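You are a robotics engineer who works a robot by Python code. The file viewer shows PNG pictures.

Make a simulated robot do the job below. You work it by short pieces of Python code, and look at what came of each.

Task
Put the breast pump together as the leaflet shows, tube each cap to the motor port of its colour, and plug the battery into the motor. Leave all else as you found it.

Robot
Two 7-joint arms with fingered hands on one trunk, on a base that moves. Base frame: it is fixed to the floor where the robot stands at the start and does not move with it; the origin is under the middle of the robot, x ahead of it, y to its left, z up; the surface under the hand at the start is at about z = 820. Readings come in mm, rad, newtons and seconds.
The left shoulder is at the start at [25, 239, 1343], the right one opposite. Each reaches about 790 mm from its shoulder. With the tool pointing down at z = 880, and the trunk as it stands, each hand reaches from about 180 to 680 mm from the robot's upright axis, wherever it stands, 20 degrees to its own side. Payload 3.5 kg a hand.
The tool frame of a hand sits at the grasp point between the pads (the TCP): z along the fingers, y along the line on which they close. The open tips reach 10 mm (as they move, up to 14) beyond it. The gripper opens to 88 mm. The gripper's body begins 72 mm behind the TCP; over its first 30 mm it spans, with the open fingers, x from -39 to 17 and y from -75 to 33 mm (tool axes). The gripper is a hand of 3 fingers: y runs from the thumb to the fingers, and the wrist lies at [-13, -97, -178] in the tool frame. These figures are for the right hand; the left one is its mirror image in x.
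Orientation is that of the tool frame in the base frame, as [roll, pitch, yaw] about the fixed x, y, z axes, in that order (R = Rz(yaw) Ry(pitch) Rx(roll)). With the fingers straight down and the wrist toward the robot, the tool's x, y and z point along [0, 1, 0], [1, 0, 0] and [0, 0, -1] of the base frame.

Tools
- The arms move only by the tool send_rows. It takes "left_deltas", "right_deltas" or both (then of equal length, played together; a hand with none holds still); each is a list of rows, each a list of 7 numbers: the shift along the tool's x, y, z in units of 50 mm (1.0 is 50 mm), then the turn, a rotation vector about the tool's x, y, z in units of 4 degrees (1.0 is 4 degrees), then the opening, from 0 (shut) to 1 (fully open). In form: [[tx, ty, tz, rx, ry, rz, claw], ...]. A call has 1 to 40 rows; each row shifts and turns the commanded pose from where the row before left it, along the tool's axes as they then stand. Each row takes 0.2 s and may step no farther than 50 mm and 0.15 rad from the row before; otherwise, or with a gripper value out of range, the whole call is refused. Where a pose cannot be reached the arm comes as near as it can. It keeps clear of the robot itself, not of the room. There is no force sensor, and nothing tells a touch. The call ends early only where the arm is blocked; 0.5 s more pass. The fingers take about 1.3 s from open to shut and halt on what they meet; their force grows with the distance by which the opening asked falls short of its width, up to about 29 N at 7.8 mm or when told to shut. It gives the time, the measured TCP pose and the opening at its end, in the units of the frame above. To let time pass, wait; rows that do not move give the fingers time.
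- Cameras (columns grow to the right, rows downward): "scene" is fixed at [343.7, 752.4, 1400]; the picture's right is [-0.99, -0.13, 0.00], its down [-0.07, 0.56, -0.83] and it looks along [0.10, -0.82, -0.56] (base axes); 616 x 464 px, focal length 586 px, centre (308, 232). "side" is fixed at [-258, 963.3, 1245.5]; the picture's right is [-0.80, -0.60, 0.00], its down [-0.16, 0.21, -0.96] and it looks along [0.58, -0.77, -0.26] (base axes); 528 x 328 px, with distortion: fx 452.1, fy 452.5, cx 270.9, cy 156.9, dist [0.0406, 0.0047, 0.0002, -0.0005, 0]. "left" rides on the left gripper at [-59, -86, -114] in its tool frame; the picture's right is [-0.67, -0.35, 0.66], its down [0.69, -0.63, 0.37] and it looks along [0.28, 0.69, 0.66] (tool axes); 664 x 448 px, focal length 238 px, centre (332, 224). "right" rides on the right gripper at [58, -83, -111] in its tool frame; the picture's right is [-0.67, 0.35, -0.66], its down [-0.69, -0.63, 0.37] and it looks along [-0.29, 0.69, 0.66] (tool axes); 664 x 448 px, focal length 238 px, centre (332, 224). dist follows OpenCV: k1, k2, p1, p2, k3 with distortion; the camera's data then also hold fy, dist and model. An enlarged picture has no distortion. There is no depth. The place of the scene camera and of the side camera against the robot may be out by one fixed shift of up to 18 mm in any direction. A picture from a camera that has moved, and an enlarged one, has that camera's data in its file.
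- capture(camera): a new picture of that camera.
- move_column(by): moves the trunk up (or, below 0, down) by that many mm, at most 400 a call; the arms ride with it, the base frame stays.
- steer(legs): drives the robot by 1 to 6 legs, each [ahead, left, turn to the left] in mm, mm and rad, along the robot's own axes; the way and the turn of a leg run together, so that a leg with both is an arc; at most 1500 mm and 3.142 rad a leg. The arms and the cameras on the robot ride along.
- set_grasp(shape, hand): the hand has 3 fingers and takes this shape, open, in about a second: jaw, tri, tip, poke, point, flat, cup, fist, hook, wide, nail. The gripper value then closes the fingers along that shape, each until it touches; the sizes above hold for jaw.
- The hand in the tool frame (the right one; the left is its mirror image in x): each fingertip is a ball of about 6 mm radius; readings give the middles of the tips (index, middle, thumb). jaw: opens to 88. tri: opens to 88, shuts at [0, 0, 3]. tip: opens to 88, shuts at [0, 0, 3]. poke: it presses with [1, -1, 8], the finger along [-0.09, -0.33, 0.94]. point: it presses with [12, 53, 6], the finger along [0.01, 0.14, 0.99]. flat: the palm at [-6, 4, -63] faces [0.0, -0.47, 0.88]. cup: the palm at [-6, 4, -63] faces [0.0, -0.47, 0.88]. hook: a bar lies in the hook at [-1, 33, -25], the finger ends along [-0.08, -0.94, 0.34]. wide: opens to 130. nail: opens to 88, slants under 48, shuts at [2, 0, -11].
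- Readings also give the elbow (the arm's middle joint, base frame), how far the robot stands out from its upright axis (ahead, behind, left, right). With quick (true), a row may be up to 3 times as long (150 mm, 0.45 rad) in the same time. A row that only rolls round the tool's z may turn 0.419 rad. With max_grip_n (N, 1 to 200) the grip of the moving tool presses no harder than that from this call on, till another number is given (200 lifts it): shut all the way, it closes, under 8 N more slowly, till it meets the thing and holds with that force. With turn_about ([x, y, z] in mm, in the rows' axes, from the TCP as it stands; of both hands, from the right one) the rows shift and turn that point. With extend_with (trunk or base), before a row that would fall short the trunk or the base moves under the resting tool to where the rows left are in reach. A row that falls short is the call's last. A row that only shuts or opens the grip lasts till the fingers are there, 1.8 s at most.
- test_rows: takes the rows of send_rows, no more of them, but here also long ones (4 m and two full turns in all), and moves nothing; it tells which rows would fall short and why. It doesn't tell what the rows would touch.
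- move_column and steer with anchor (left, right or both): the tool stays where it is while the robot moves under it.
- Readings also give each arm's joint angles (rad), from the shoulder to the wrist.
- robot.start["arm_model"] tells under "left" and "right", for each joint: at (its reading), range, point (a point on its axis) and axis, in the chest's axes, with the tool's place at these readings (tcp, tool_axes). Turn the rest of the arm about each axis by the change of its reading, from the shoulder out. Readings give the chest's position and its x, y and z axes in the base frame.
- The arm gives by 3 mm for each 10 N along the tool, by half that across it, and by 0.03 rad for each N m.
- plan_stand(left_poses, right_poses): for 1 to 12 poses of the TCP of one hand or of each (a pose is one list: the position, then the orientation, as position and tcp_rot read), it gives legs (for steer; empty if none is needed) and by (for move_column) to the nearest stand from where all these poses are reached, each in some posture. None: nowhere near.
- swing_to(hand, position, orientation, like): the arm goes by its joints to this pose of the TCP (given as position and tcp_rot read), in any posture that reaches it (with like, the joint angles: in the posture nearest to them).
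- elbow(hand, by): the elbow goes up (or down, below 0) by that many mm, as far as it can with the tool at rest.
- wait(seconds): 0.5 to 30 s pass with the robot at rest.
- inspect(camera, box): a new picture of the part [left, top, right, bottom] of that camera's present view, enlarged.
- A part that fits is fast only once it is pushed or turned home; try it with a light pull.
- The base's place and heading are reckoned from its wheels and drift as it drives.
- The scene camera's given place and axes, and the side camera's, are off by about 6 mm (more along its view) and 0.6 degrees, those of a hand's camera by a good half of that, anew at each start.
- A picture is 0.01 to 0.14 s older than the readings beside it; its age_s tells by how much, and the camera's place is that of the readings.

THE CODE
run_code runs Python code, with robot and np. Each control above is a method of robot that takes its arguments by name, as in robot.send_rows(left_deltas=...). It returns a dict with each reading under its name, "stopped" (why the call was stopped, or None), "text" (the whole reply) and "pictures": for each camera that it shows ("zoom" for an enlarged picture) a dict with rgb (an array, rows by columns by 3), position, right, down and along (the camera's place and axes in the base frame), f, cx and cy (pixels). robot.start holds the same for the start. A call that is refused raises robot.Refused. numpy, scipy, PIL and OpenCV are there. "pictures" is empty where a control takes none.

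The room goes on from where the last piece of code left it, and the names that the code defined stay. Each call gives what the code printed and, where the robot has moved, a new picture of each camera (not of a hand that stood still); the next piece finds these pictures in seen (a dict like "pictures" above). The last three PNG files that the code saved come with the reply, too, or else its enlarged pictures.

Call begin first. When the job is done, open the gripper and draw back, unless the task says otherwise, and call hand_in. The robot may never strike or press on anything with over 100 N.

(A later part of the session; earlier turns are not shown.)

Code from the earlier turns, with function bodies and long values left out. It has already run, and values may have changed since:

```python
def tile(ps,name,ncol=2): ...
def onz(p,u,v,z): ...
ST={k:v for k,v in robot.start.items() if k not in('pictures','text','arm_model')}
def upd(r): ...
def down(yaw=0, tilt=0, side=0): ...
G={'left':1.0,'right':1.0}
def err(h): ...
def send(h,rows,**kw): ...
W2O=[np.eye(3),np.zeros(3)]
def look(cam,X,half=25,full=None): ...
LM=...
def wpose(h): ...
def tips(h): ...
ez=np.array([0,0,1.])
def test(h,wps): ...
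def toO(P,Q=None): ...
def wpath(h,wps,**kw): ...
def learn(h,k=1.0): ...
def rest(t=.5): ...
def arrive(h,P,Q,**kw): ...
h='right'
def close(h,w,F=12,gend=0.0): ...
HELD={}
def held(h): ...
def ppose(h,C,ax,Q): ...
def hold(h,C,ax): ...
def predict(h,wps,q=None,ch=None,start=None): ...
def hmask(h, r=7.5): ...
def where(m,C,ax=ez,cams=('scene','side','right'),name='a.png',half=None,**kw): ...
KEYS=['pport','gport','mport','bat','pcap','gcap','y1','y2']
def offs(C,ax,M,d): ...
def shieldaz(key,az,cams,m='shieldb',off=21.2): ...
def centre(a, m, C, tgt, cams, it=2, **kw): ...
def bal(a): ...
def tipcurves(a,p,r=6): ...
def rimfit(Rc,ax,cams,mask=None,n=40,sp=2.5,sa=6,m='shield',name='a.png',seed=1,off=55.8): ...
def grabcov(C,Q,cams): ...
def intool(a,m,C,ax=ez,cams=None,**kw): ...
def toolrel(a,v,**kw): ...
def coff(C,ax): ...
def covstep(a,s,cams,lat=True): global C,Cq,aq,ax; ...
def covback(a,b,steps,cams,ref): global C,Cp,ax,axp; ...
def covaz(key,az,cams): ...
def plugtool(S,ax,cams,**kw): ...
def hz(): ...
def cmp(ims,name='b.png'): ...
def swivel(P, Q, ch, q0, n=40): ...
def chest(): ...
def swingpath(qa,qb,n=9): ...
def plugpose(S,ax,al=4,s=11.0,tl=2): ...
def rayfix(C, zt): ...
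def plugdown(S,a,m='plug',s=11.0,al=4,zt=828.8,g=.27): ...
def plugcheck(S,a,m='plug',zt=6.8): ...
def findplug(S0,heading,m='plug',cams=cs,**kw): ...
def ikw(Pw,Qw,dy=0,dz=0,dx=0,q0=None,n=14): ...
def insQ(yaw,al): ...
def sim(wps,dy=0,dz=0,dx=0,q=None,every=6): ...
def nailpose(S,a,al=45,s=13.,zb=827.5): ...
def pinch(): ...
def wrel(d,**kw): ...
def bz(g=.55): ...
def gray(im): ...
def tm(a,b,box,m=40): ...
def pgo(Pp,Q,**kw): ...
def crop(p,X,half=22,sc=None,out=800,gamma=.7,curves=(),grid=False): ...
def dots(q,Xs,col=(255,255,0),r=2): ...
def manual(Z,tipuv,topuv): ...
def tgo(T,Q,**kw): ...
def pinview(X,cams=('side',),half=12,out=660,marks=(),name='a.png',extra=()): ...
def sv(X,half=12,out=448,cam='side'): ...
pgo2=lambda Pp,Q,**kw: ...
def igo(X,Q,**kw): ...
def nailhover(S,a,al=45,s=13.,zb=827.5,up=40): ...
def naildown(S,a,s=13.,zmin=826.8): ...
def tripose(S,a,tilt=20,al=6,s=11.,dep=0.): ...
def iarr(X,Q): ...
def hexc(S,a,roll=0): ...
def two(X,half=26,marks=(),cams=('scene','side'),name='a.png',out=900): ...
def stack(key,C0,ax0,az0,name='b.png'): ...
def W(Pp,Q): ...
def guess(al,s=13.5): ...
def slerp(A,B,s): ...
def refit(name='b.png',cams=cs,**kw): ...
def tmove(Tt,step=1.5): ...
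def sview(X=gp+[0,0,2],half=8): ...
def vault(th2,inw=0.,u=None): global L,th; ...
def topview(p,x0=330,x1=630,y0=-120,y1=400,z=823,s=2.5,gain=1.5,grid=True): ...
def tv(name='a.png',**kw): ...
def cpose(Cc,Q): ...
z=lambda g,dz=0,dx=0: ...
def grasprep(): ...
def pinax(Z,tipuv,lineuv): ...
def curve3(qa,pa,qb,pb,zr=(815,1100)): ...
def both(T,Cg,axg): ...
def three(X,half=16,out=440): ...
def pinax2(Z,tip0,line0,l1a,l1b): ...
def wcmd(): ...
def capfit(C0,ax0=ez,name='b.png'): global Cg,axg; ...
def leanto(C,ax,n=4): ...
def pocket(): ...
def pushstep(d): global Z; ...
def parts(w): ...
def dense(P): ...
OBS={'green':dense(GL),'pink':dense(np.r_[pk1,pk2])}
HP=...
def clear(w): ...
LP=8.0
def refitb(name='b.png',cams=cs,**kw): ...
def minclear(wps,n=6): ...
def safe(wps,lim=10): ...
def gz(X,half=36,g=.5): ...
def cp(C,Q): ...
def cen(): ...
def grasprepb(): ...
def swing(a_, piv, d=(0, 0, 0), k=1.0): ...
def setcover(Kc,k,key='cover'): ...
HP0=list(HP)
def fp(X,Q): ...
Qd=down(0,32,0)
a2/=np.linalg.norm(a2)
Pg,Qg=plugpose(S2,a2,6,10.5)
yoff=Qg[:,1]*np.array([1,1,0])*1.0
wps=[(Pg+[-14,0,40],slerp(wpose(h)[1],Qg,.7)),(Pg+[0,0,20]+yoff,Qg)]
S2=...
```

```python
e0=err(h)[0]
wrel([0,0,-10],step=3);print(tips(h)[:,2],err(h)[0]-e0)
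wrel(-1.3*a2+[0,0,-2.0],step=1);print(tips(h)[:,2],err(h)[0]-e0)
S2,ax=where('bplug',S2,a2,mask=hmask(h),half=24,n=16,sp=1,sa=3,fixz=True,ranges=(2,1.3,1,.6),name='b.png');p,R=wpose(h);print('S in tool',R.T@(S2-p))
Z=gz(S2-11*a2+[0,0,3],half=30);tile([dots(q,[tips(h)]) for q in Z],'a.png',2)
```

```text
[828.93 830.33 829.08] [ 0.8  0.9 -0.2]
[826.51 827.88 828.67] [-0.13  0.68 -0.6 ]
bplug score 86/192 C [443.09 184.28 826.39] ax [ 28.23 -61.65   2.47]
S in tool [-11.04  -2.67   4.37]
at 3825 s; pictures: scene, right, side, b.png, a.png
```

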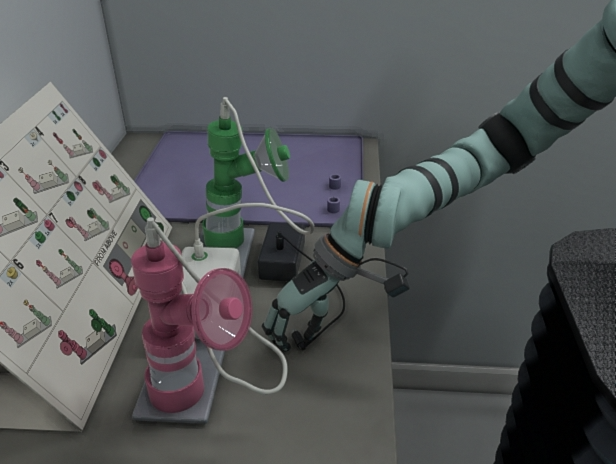

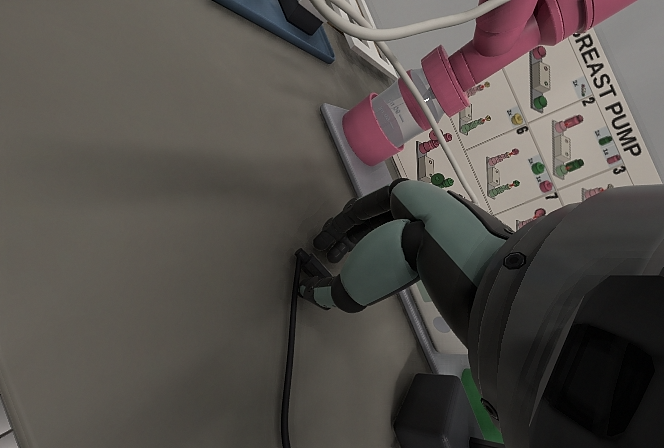

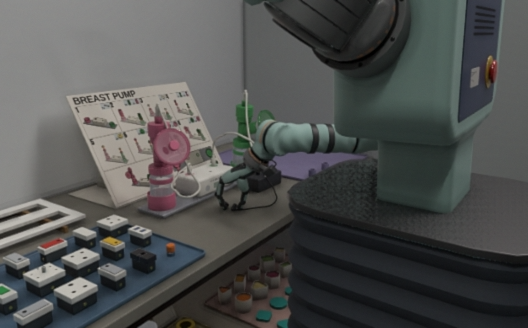

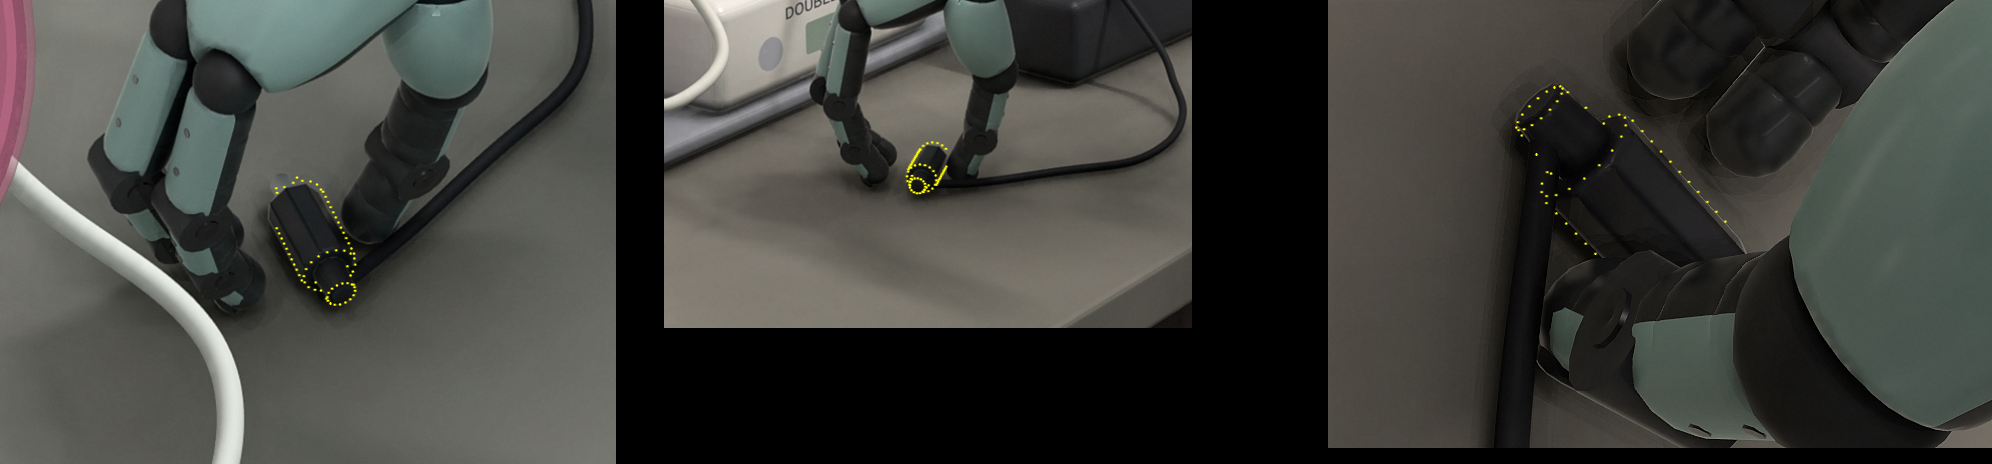

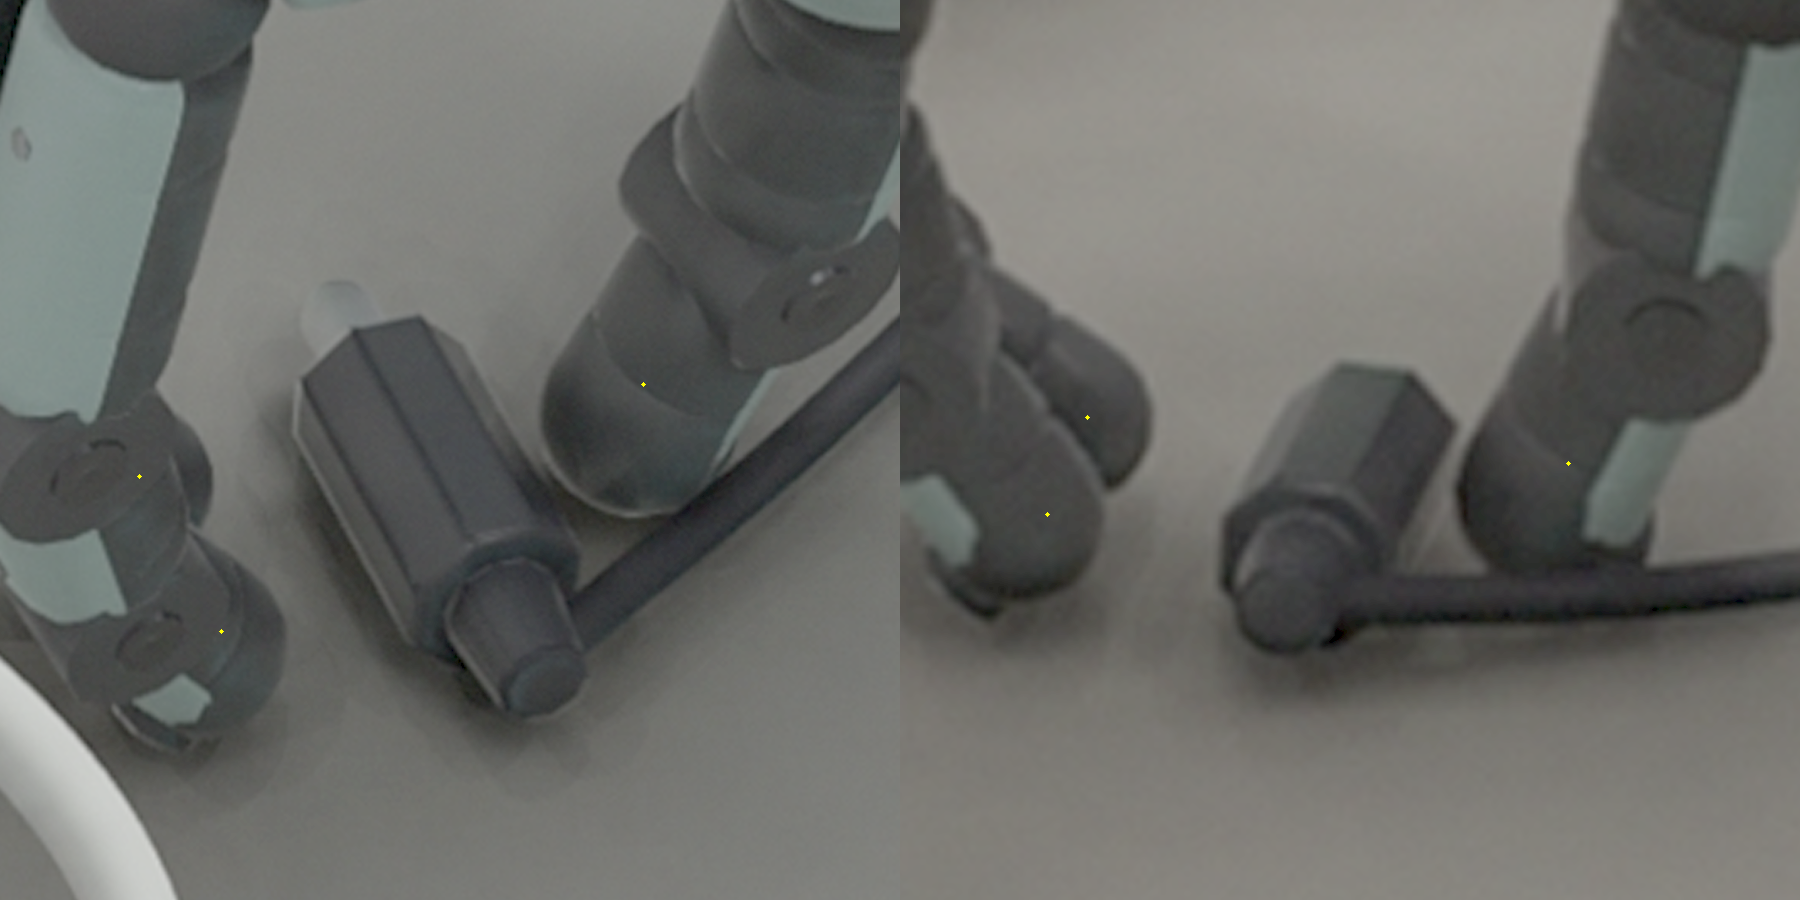

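```python
close(h,12,F=5)
hold(h,S2+LP*a2+Qg[:,1]*1.5,a2)
wrel([0,0,8],step=3)
refitb();grasprepb();print(ST['right_width'])
Z=gz(cen(),half=30);tile(Z,'a.png',2)
```

```text
right closed 14.1 [[6.6, 11.1, 3.1], [-7.1, 12.2, 3.8], [-0.5, -10.0, 1.8]]
bplug score 60/129 C [447.5  186.97 832.31] ax [ 30.17 -59.76  -1.98]
tip [451.52 180.06 832.03] tilt 88.0 tool (array([-18.84,   1.45,   8.23]), array([-0.99, -0.02,  0.14])) alpha [-0.86  7.92] pinch above shoulder 14.5 off axis [-0.35 -1.24 -2.68]
centre in tool [-0.02  1.74  5.61] tips from shoulder [18.04  4.39 10.87] tips beyond axis [-1.57 -2.77 -3.84]
14.0
at 3828 s; pictures: scene, right, side, b.png, a.png
```

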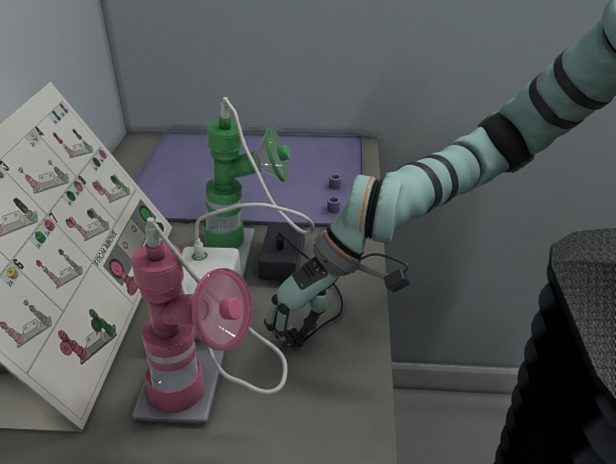

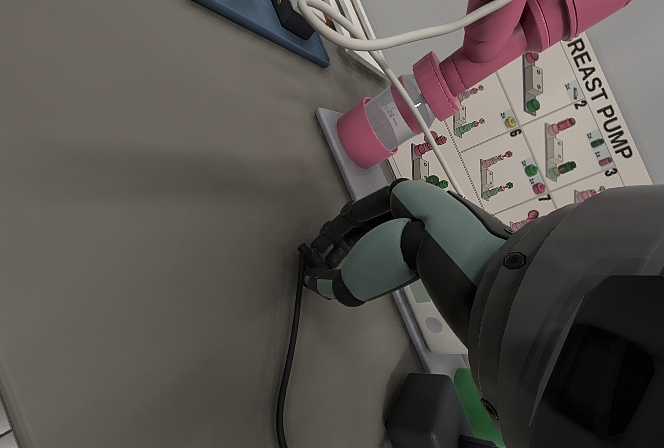

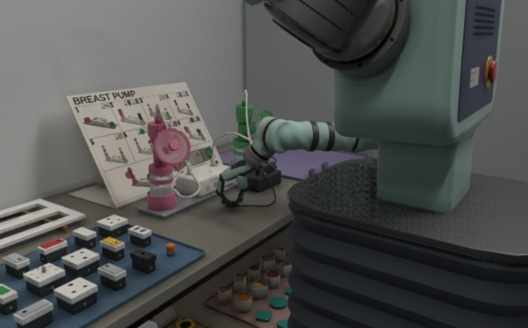

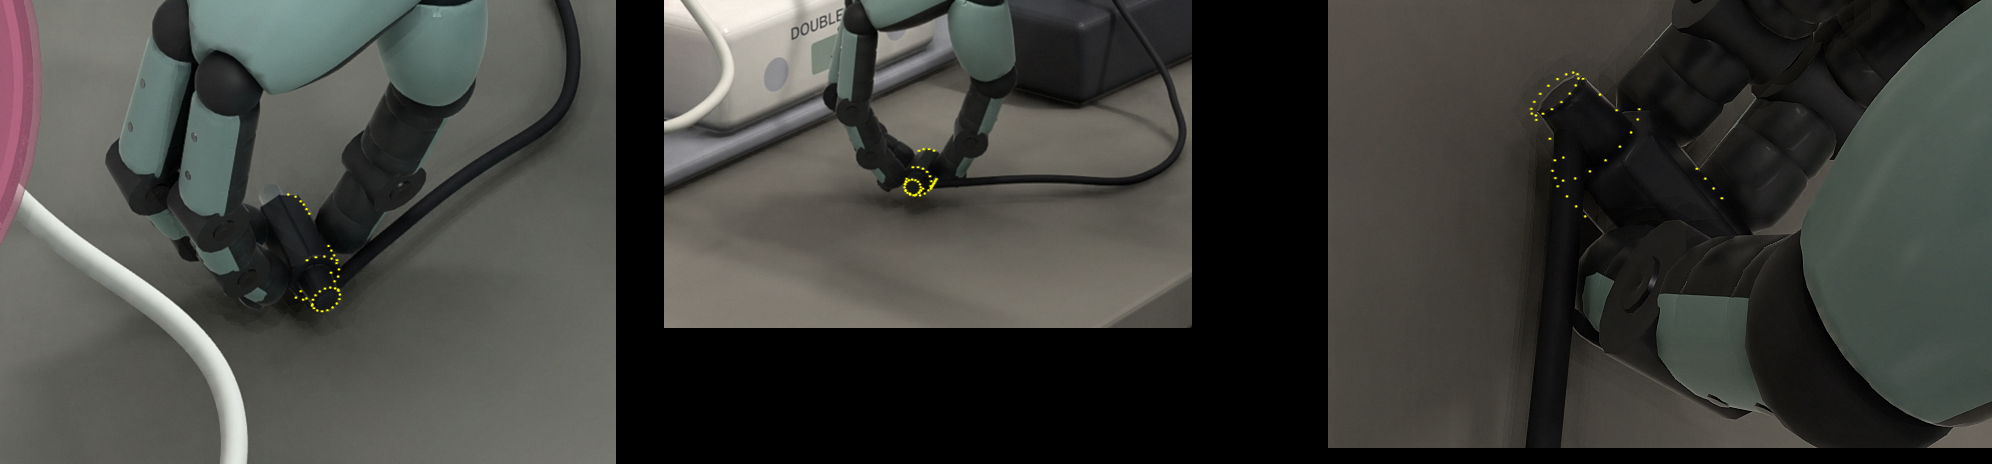

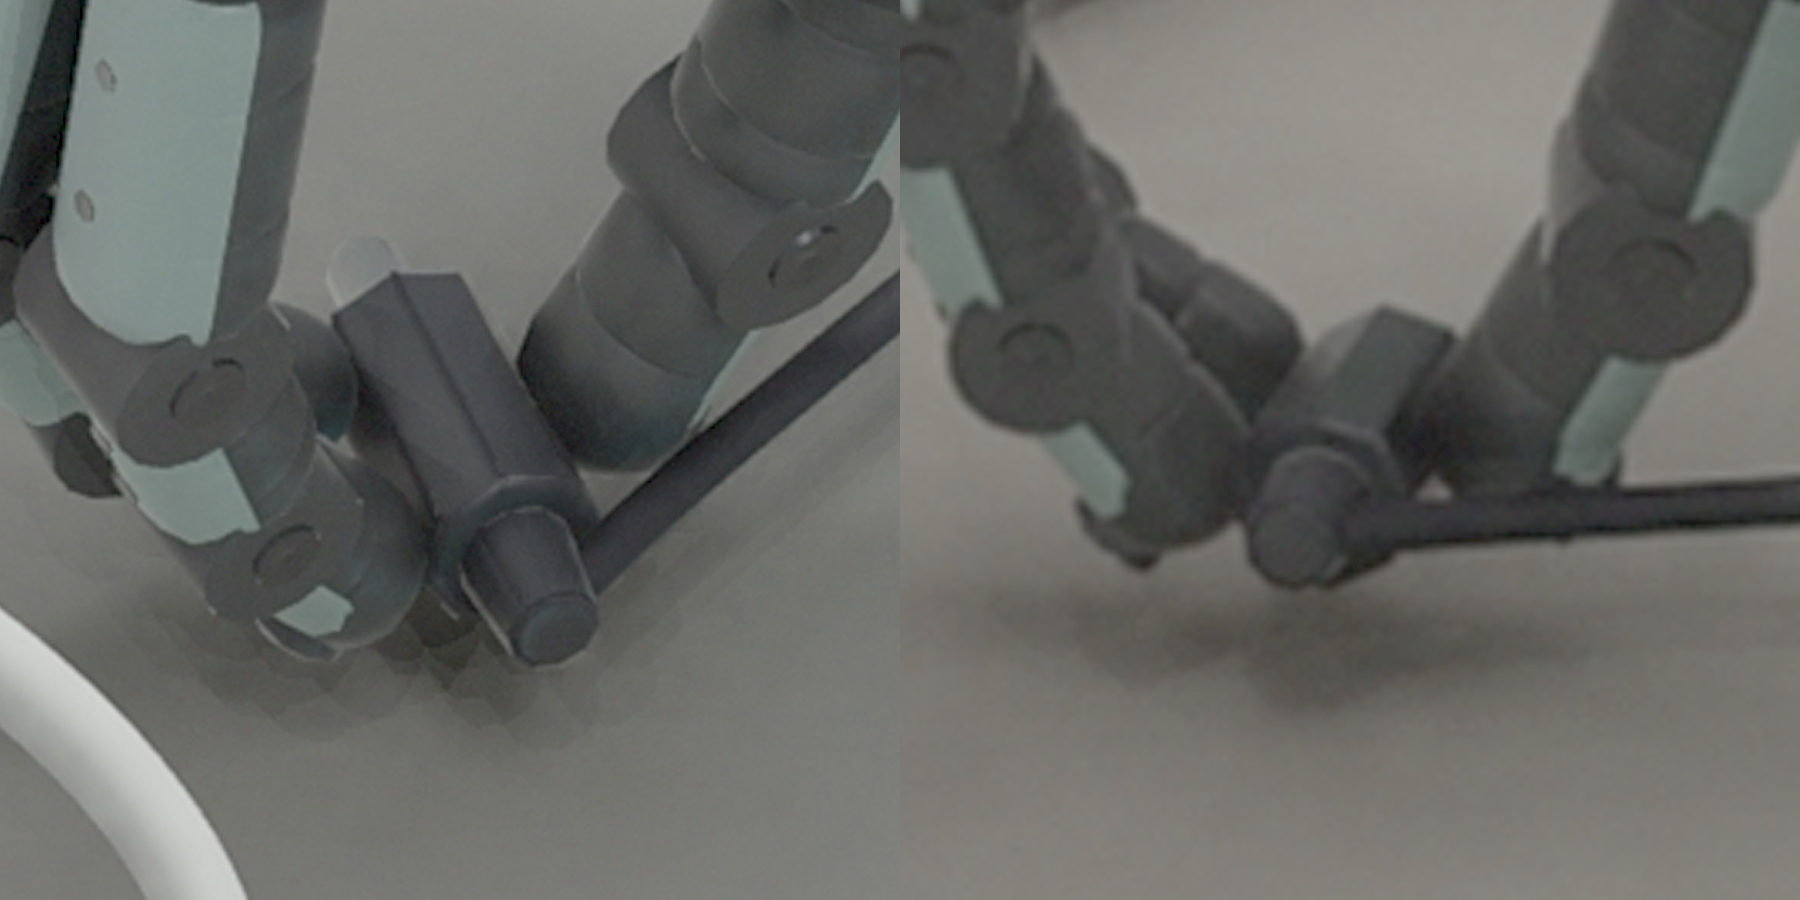

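```python
for y in (150,160,170):
    Qe=down(4,35,-18);print(y,clear((np.array([546,y,884.]),Qe)),test(h,[toO(np.array([500,y+10,895.]),Qe),toO(np.array([546,y,884.]),Qe)])[:60])
print(OBS['pink'][::8].round())
sd=look('side',[555,150,875],45);s=look('scene',[555,110,875],45);rr=look('right',[555,150,875],45)
ed=np.array([[545+(144-y)*.066,y,881.3] for y in range(90,210,10)])
tile([dots(crop(q,[555,150,875],55,out=900),[ed,ed-[0,0,8],ed+[8,0,0],LM['mport']]) for q in (sd,s) if q is not None],'a.png',2)
print(KEYS, list(LM.keys()))
```

```text
150 green 16 flange | pink 43 idx | cover 122 back2 every row is in reach
160 green 26 flange | pink 35 idx | cover 131 back2 every row is in reach
170 green 35 flange | pink 29 idx | cover 141 back2 every row is in reach
[[ 562.  306. 1077.]
 [ 545.  307. 1049.]
 [ 531.  307. 1024.]
 [ 520.  298.  993.]
 [ 504.  289.  961.]
 [ 473.  300.  940.]
 [ 448.  309.  928.]
 [ 438.  316.  908.]
 [ 442.  326.  892.]
 [ 456.  337.  887.]
 [ 471.  343.  900.]
 [ 498.  334.  902.]
 [ 515.  316.  906.]
 [ 549.  263.  907.]]
['pport', 'gport', 'mport', 'bat', 'pcap', 'gcap', 'y1', 'y2'] ['pport', 'gport', 'mport', 'bat', 'pcap', 'gcap', 'w1', 'w2', 'y1', 'y2']
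at 3828 s; pictures: scene, side, a.png
```

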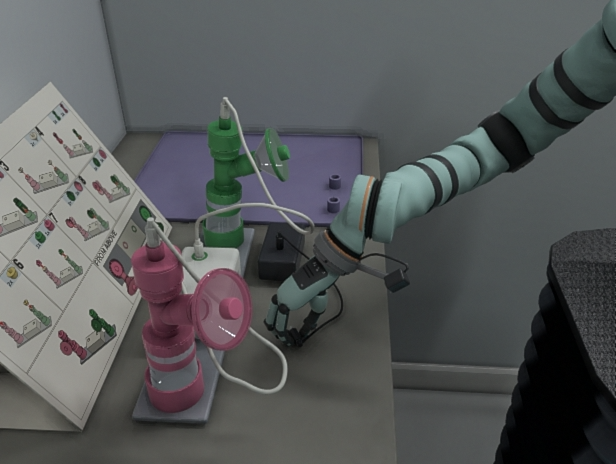

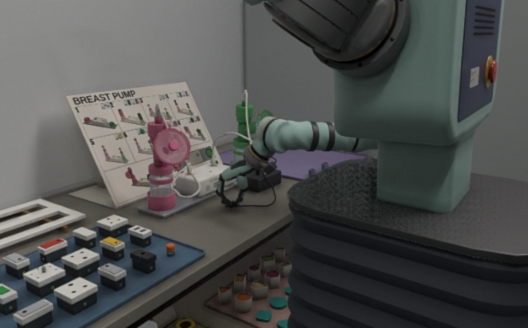

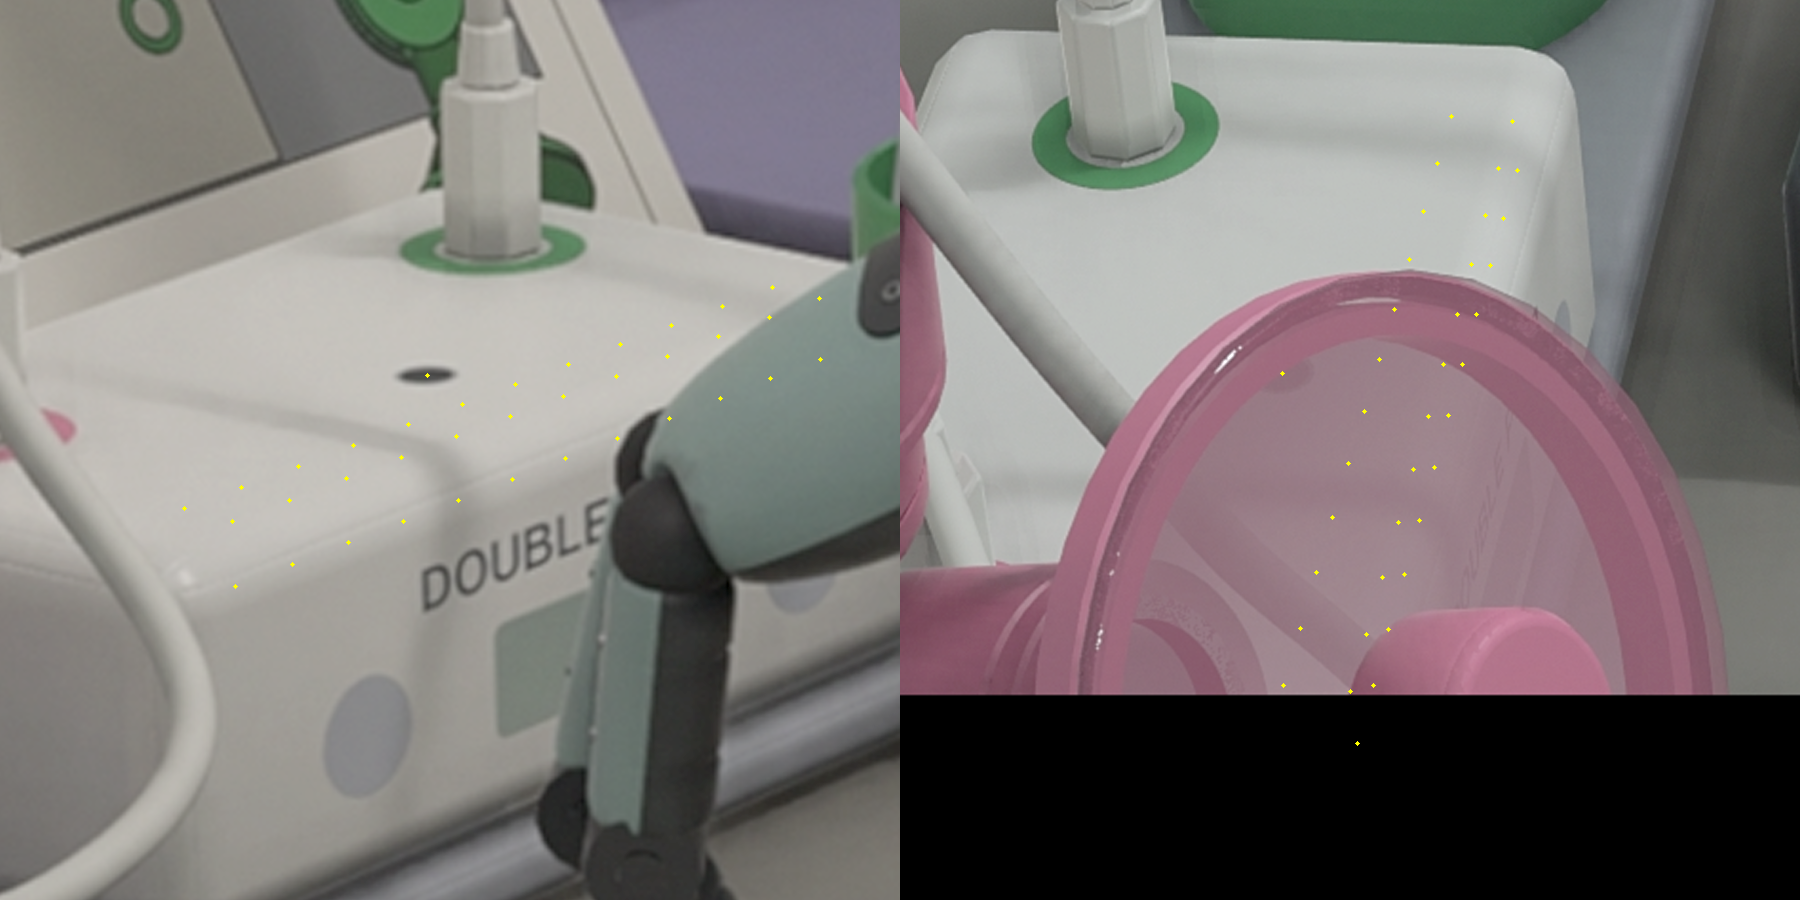

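```python
q=crop(s,[555,150,875],55,out=900)
for uv in ((665,95),(613,290)): print(onz(q,*uv,875.3))
Qe=down(4,35,-16);n_=np.array([-np.sin(np.radians(35)),0,np.cos(np.radians(35))])
Ce=np.array([536.8,165,885.8])
wps=[cp([445,200,855],down(22,14,-8)),cp([480,190,885],down(10,28,-12)),cp(Ce+n_*12+[-5,0,0],Qe),cp(Ce+n_*6,Qe)]
if safe(wps):
    wpath(h,wps,step=10,astep=3,quiet=True);rest();learn(h);print(ST['right_width'],cen())
    refitb(cams=('side','right'));grasprepb()
    Z=gz(Ce,half=30);tile(Z,'a.png',2)
```

```text
[545.4   75.64 875.3 ]
[542.49 116.98 875.3 ]
(28, 'green', 'back2', array([523., 166., 897.])) every row is in reach
14.0 [534.67 165.2  890.74]
bplug score 46/100 C [532.76 157.35 890.54] ax [ -0.68 -86.13   3.81]
tip [532.67 149.37 891.07] tilt 93.8 tool (array([-15.62,  -0.63,   8.01]), array([-0.98, -0.03,  0.18])) alpha [-1.69 10.33] pinch above shoulder 11.4 off axis [-0.4   0.61 -2.08]
centre in tool [ 3.07 -0.07  4.6 ] tips from shoulder [15.07  1.83  7.7 ] tips beyond axis [-0.84 -3.46 -3.39]
at 3833 s; pictures: scene, right, side, b.png, a.png
```

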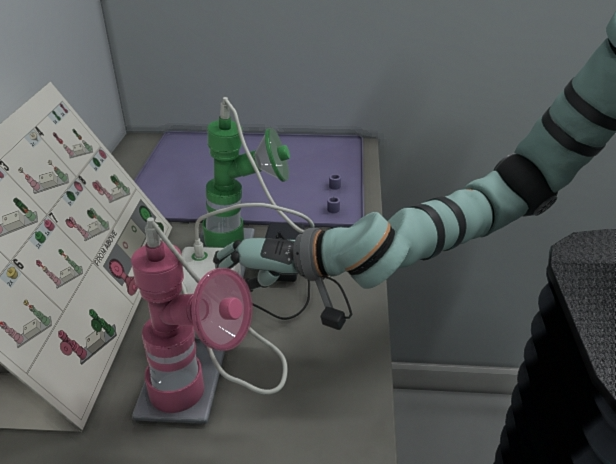

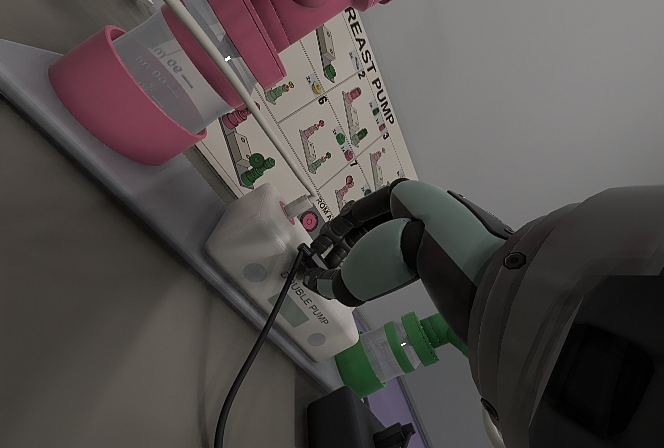

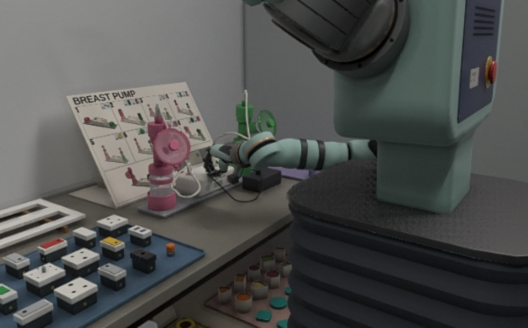

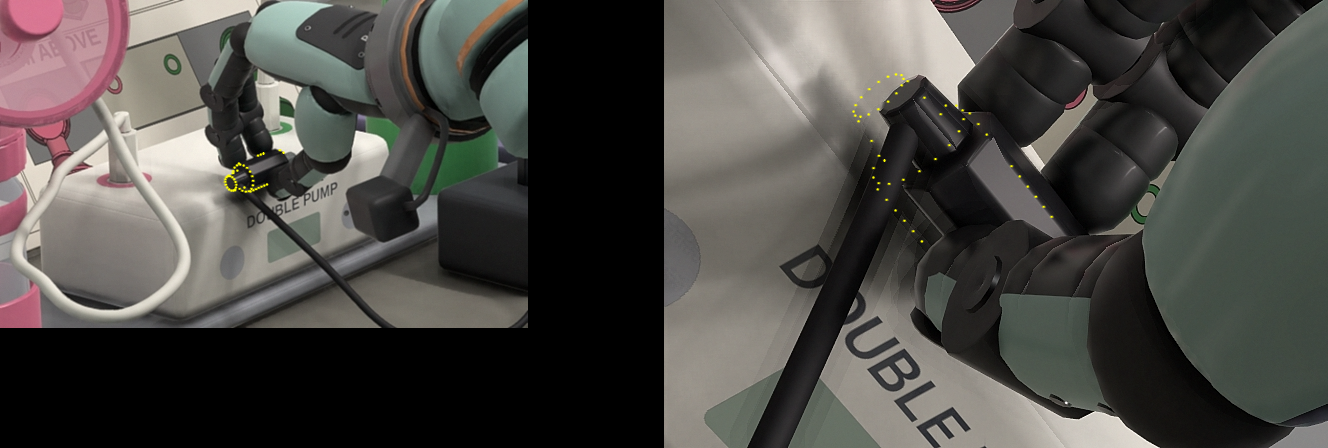

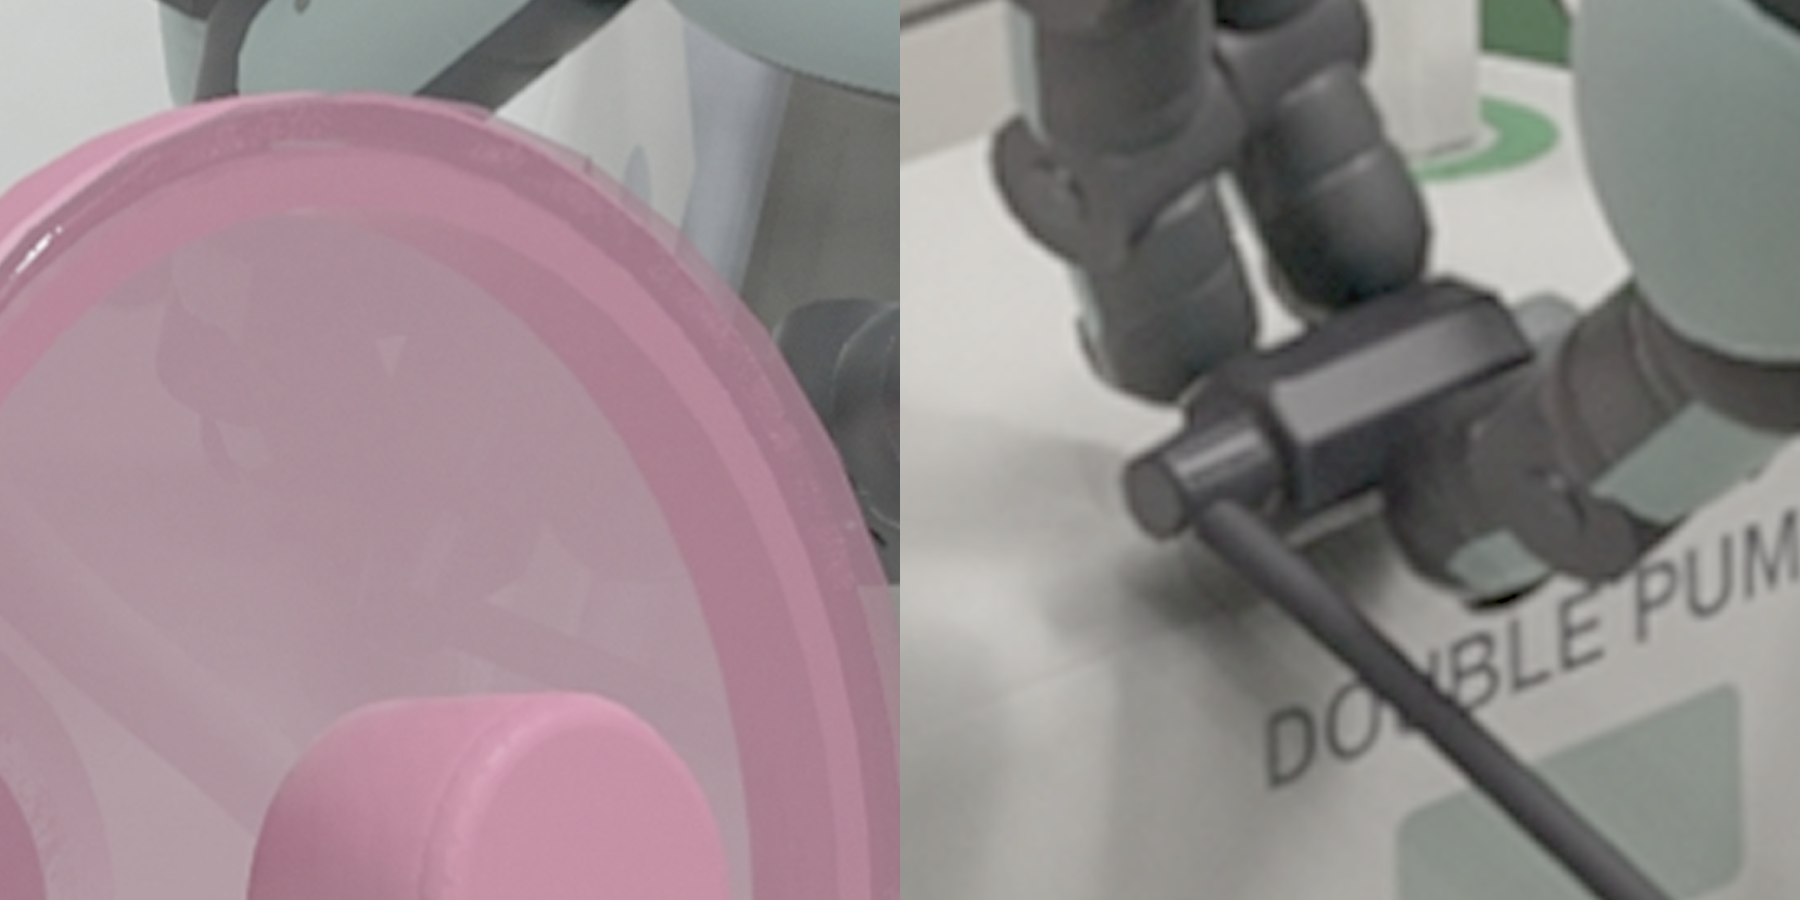

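```python
HELD[h]=(np.array([-18.84,1.45,8.23]),np.array([-.99,-.015,.138]))
send(h,[[0,0,0,0,0,0,0.]],max_grip_n=3)
ims=[bz()];e0=err(h)[0];print(cen(),ST['right_width'])
d=Ce-cen();wrel(d,step=1.5);print(cen(),err(h)[0]-e0,ST['right_width'],ST['right_fingertips']);ims.append(bz())
wrel(-n_*2,step=.7);print(cen(),err(h)[0]-e0,ST['right_width'],ST['right_fingertips']);ims.append(bz())
ims.append(crop(look('side',Ce,24),Ce,24,out=448,gamma=.5)['rgb'])
tile(ims,'a.png',2)
```

```text
[534.56 165.29 891.04] 12.2
[536.38 164.3  885.76] [-0.44 -0.71 -0.06] 10.9 [[8.3, 12.5, 2.9], [-7.4, 10.8, 3.0], [-0.1, -10.1, 1.9]]
[537.36 164.7  883.14] [-0.58 -0.31 -1.02] 10.7 [[8.4, 10.4, 2.9], [-7.4, 10.8, 3.0], [1.7, -9.8, 2.4]]
at 3837 s; pictures: scene, right, side, a.png
```

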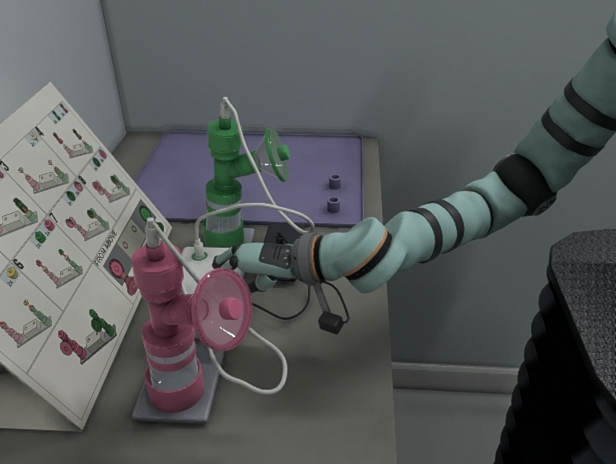

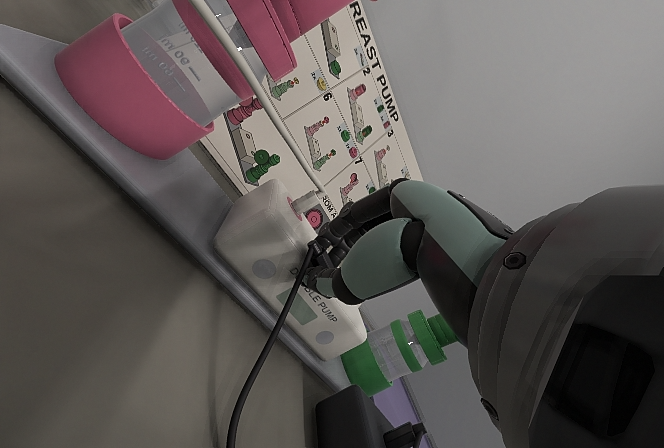

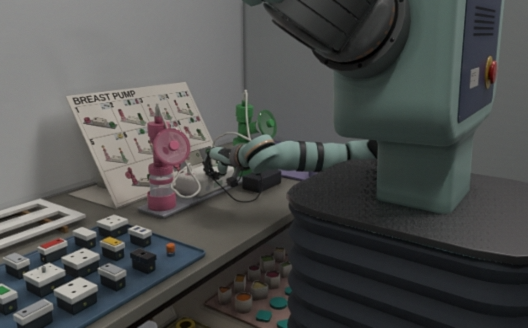

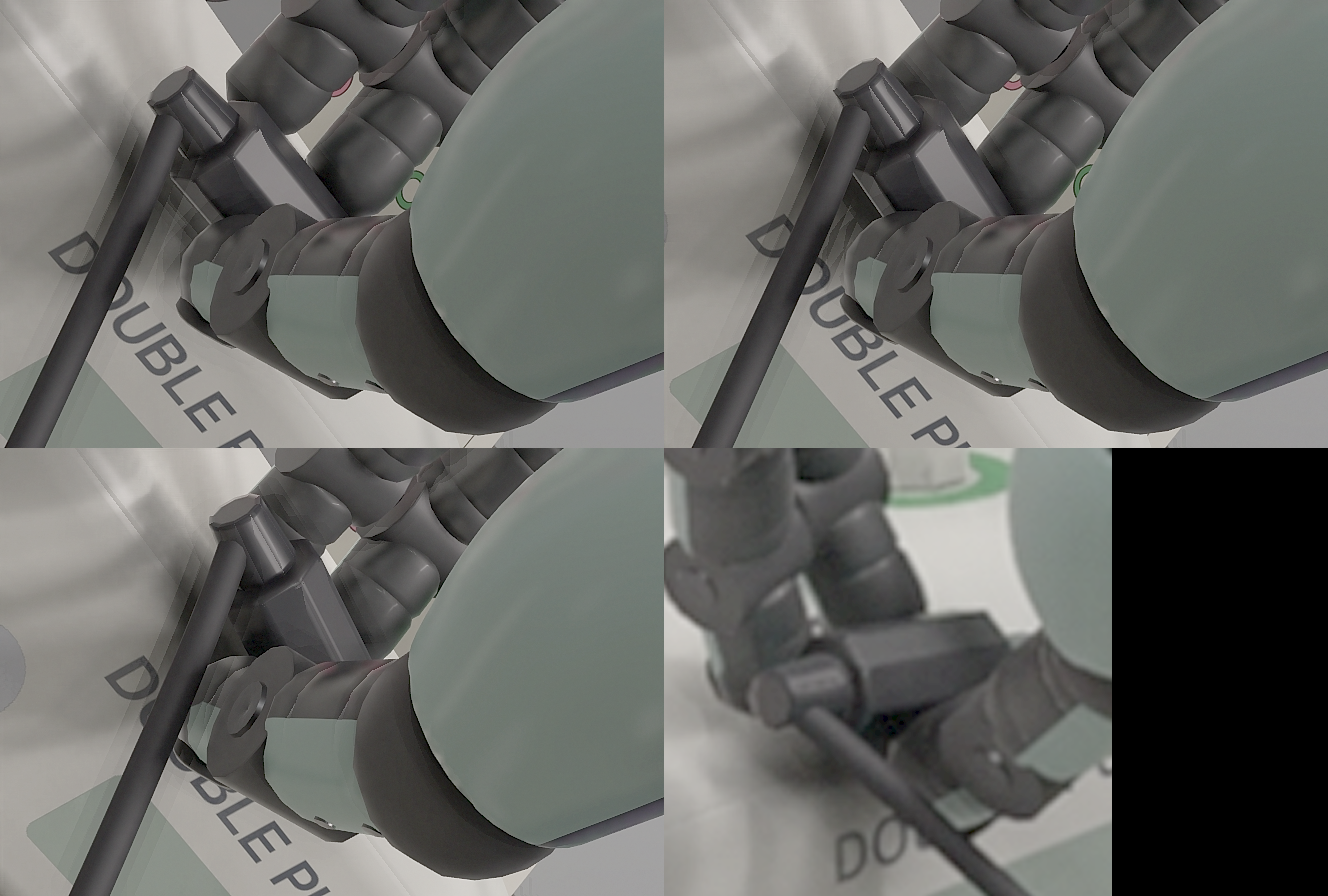

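```python
wrel(n_*10+[-3,0,0],step=2)
send(h,[[0,0,0,0,0,0,0.]],max_grip_n=4);print(ST['right_width'],ST['right_fingertips'])
a=np.array([-.94,-.08,.33]);a/=np.linalg.norm(a);HELD[h]=(np.array([0,0,1.5])+19*a,a)
im=bz()
refitb(cams=('side','right'));grasprepb()
tile([im,crop(look('side',cen(),24),cen(),24,out=448,gamma=.5)['rgb']],'a.png',2)
```

```text
10.8 [[8.4, 10.4, 2.9], [-7.4, 10.8, 3.0], [1.7, -9.8, 2.4]]
bplug score 40/86 C [525.76 154.3  892.17] ax [ -1.4  -80.15  -9.75]
tip [525.56 146.42 890.82] tilt 80.2 tool (array([-19.  ,  -2.5 ,   8.72]), array([-0.92, -0.17,  0.36])) alpha [-10.01  20.8 ] pinch above shoulder 16.7 off axis [ 1.33 -1.5   2.71]
centre in tool [-1.54  0.8   1.98] tips from shoulder [21.47  6.99 11.99] tips beyond axis [ 4.38 -1.14  1.54]
at 3840 s; pictures: scene, right, side, b.png, a.png
```

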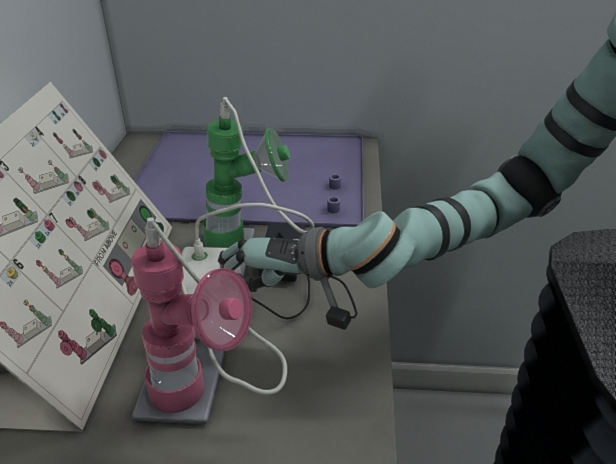

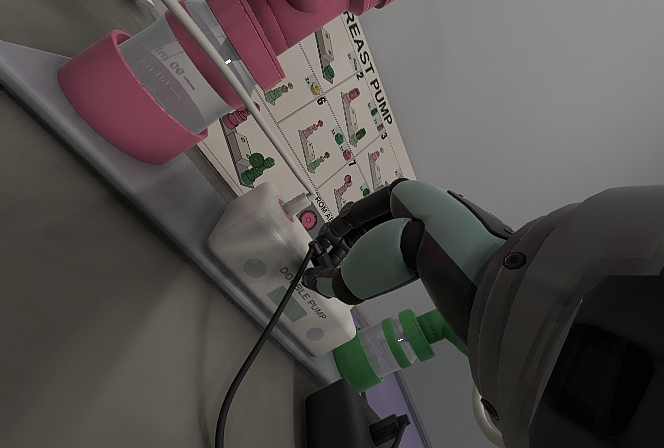

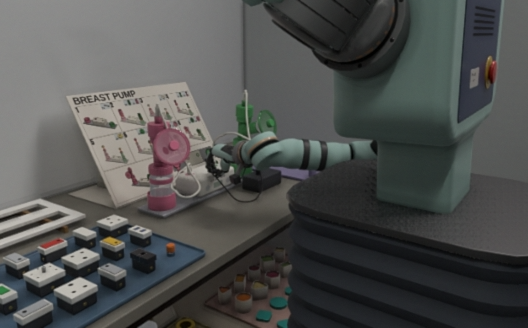

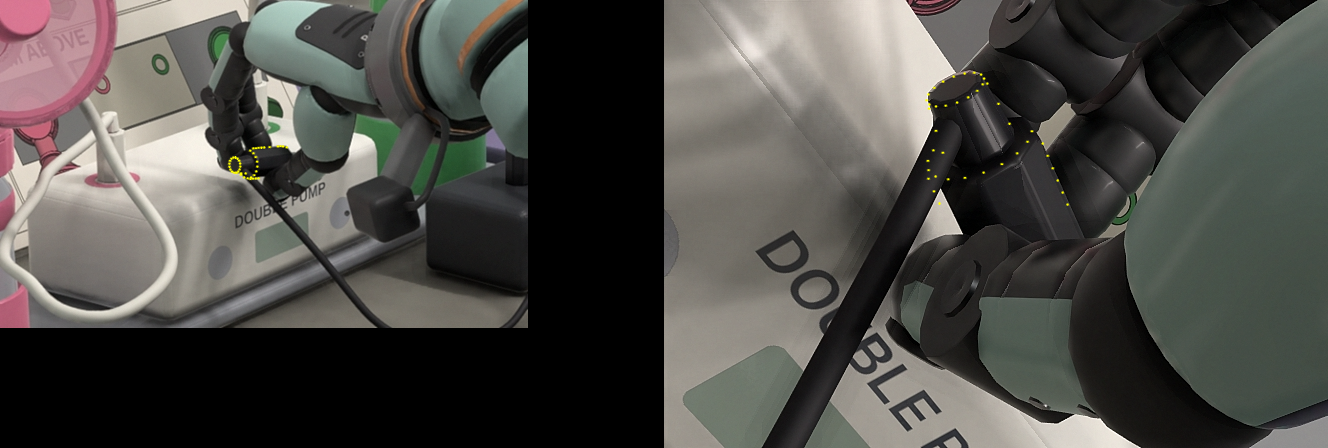

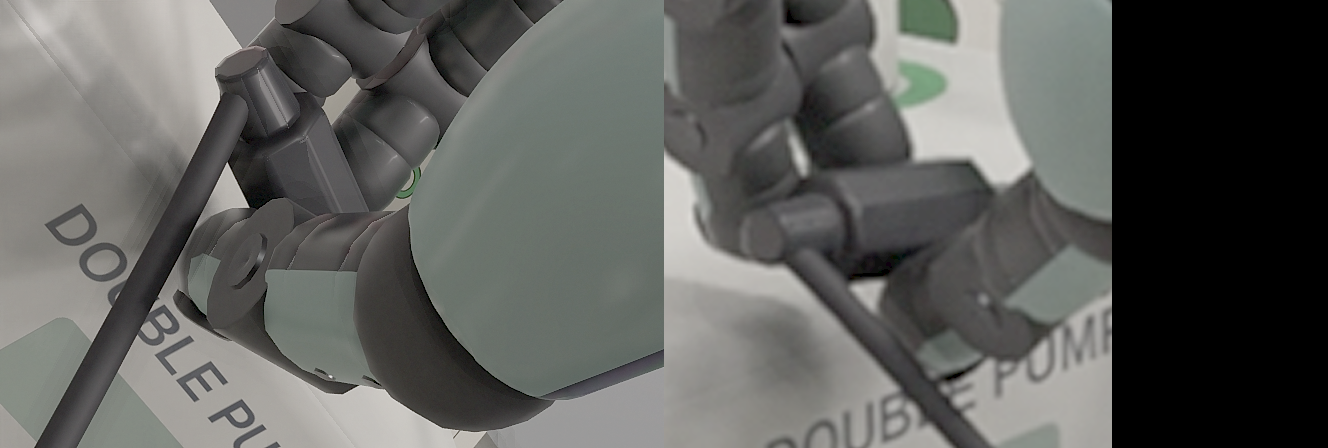

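```python
M=LM['mport']
for yaw in (5,10,15,20,25):
    P,Qi=ppose(h,M+[0,0,8],-ez,insQ(yaw,20));P2=P-[0,0,16]
    try:
        o=predict(h,[toO(P+[-15,5,5],Qi),toO(P2,Qi)]);E=np.array(o[-1][1])@W2O[0].T+W2O[1]
    except Exception as ex: E=ex
    print(yaw,'wrist',P2+Qi@[-13,-97,-178],'elb',E,clear((P,Qi)),'||',clear((P2,Qi)),test(h,[toO(P+[-15,5,5],Qi),toO(P2,Qi)])[:130])
```

```text
5 wrist [383.71 234.02 928.67] elb [127.41 114.28 978.22] green 30 kn | pink 42 cam | cover 102 kn || green 36 back | pink 37 cam | cover 109 kn right hand would fall short: row 13 (row 13: the arm would meet the robot's body; short by 25.0 mm and 0.0 rad; another posture of
10 wrist [376.55 217.92 928.67] elb [118.14 100.35 971.93] green 23 back2 | pink 53 cam | cover 99 kn || green 30 back | pink 48 cam | cover 106 kn every row is in reach
15 wrist [370.82 201.27 928.67] elb [110.22  86.96 967.19] green 15 back2 | pink 63 thumb | cover 96 kn || green 22 back2 | pink 59 cam | cover 103 kn every row is in reach
20 wrist [366.56 184.18 928.67] elb [103.45  74.66 963.76] green 7 back2 | pink 67 thumb | cover 93 back || green 14 back2 | pink 65 thumb | cover 100 back every row is in reach
25 wrist [363.81 166.78 928.67] elb [ 97.56  64.35 961.37] green -1 back2 | pink 70 thumb | cover 87 back || green 5 back2 | pink 69 thumb | cover 94 back every row is in reach
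at 3840 s; pictures: scene, side
```

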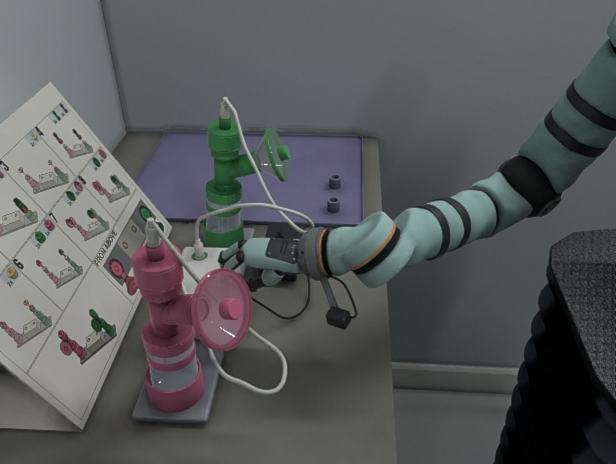

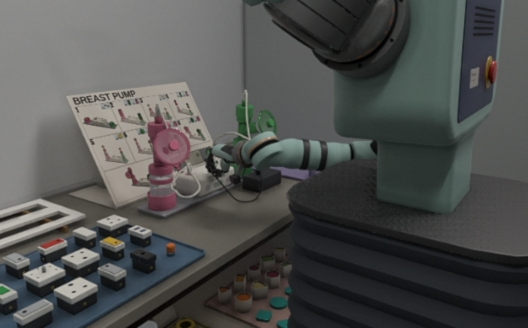

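```python
P,Qi=ppose(h,M+[0,0,9],-ez,insQ(15,20));p,R=wpose(h);c0=cen()+[-3,0,8];c1=np.array([545,158,913.])
wps=[cp(c0,R)]+[cp(c0+(c1-c0)*s,slerp(R,Qi,s)) for s in (.25,.5,.75,1)]+[(P,Qi)]
for w in wps: print(w[0],w[0]+w[1]@[-13,-97,-178],clear(w))
if safe(wps,8):
    wpath(h,wps,step=8,astep=4,quiet=True);rest();learn(h);print(ST['right_width'],ST['right_fingertips'],ST['right_elbow'],ST['right_joint angles'])
    Z=gz(M+[0,0,22],half=32);T,a_=held(h);tile([dots(q,[M,T-2.6*a_,T-38*a_]) for q in Z],'a.png',2);tile([bz()],'b.png',1)
```

```text
[521.39 167.06 902.8 ] [340.58 191.12 992.19] green 29 back2 | pink 56 cam | cover 136 back2
[527.03 165.18 905.96] [339.01 188.96 979.07] green 20 back2 | pink 47 cam | cover 120 kn2
[532.59 163.14 909.08] [339.92 192.96 966.09] green 14 back | pink 47 cam | cover 106 kn2
[538.07 161.   912.1 ] [343.98 202.28 955.55] green 14 back | pink 54 cam | cover 100 kn2
[543.45 158.79 914.98] [351.39 215.28 949.39] green 20 back | pink 65 cam | cover 101 kn
[562.88 144.78 911.26] [370.82 201.27 945.67] green 14 back2 | pink 63 thumb | cover 96 kn
(13, 'green', 'back', array([536., 162., 911.])) every row is in reach
10.8 [[8.4, 10.4, 2.9], [-7.4, 10.8, 3.0], [-0.6, -9.1, 2.2]] [118.5, 62.0, 965.8] [0.304, 0.021, -0.403, 1.379, -0.909, -1.164, 2.953]
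at 3846 s; pictures: scene, right, side, a.png, b.png
```

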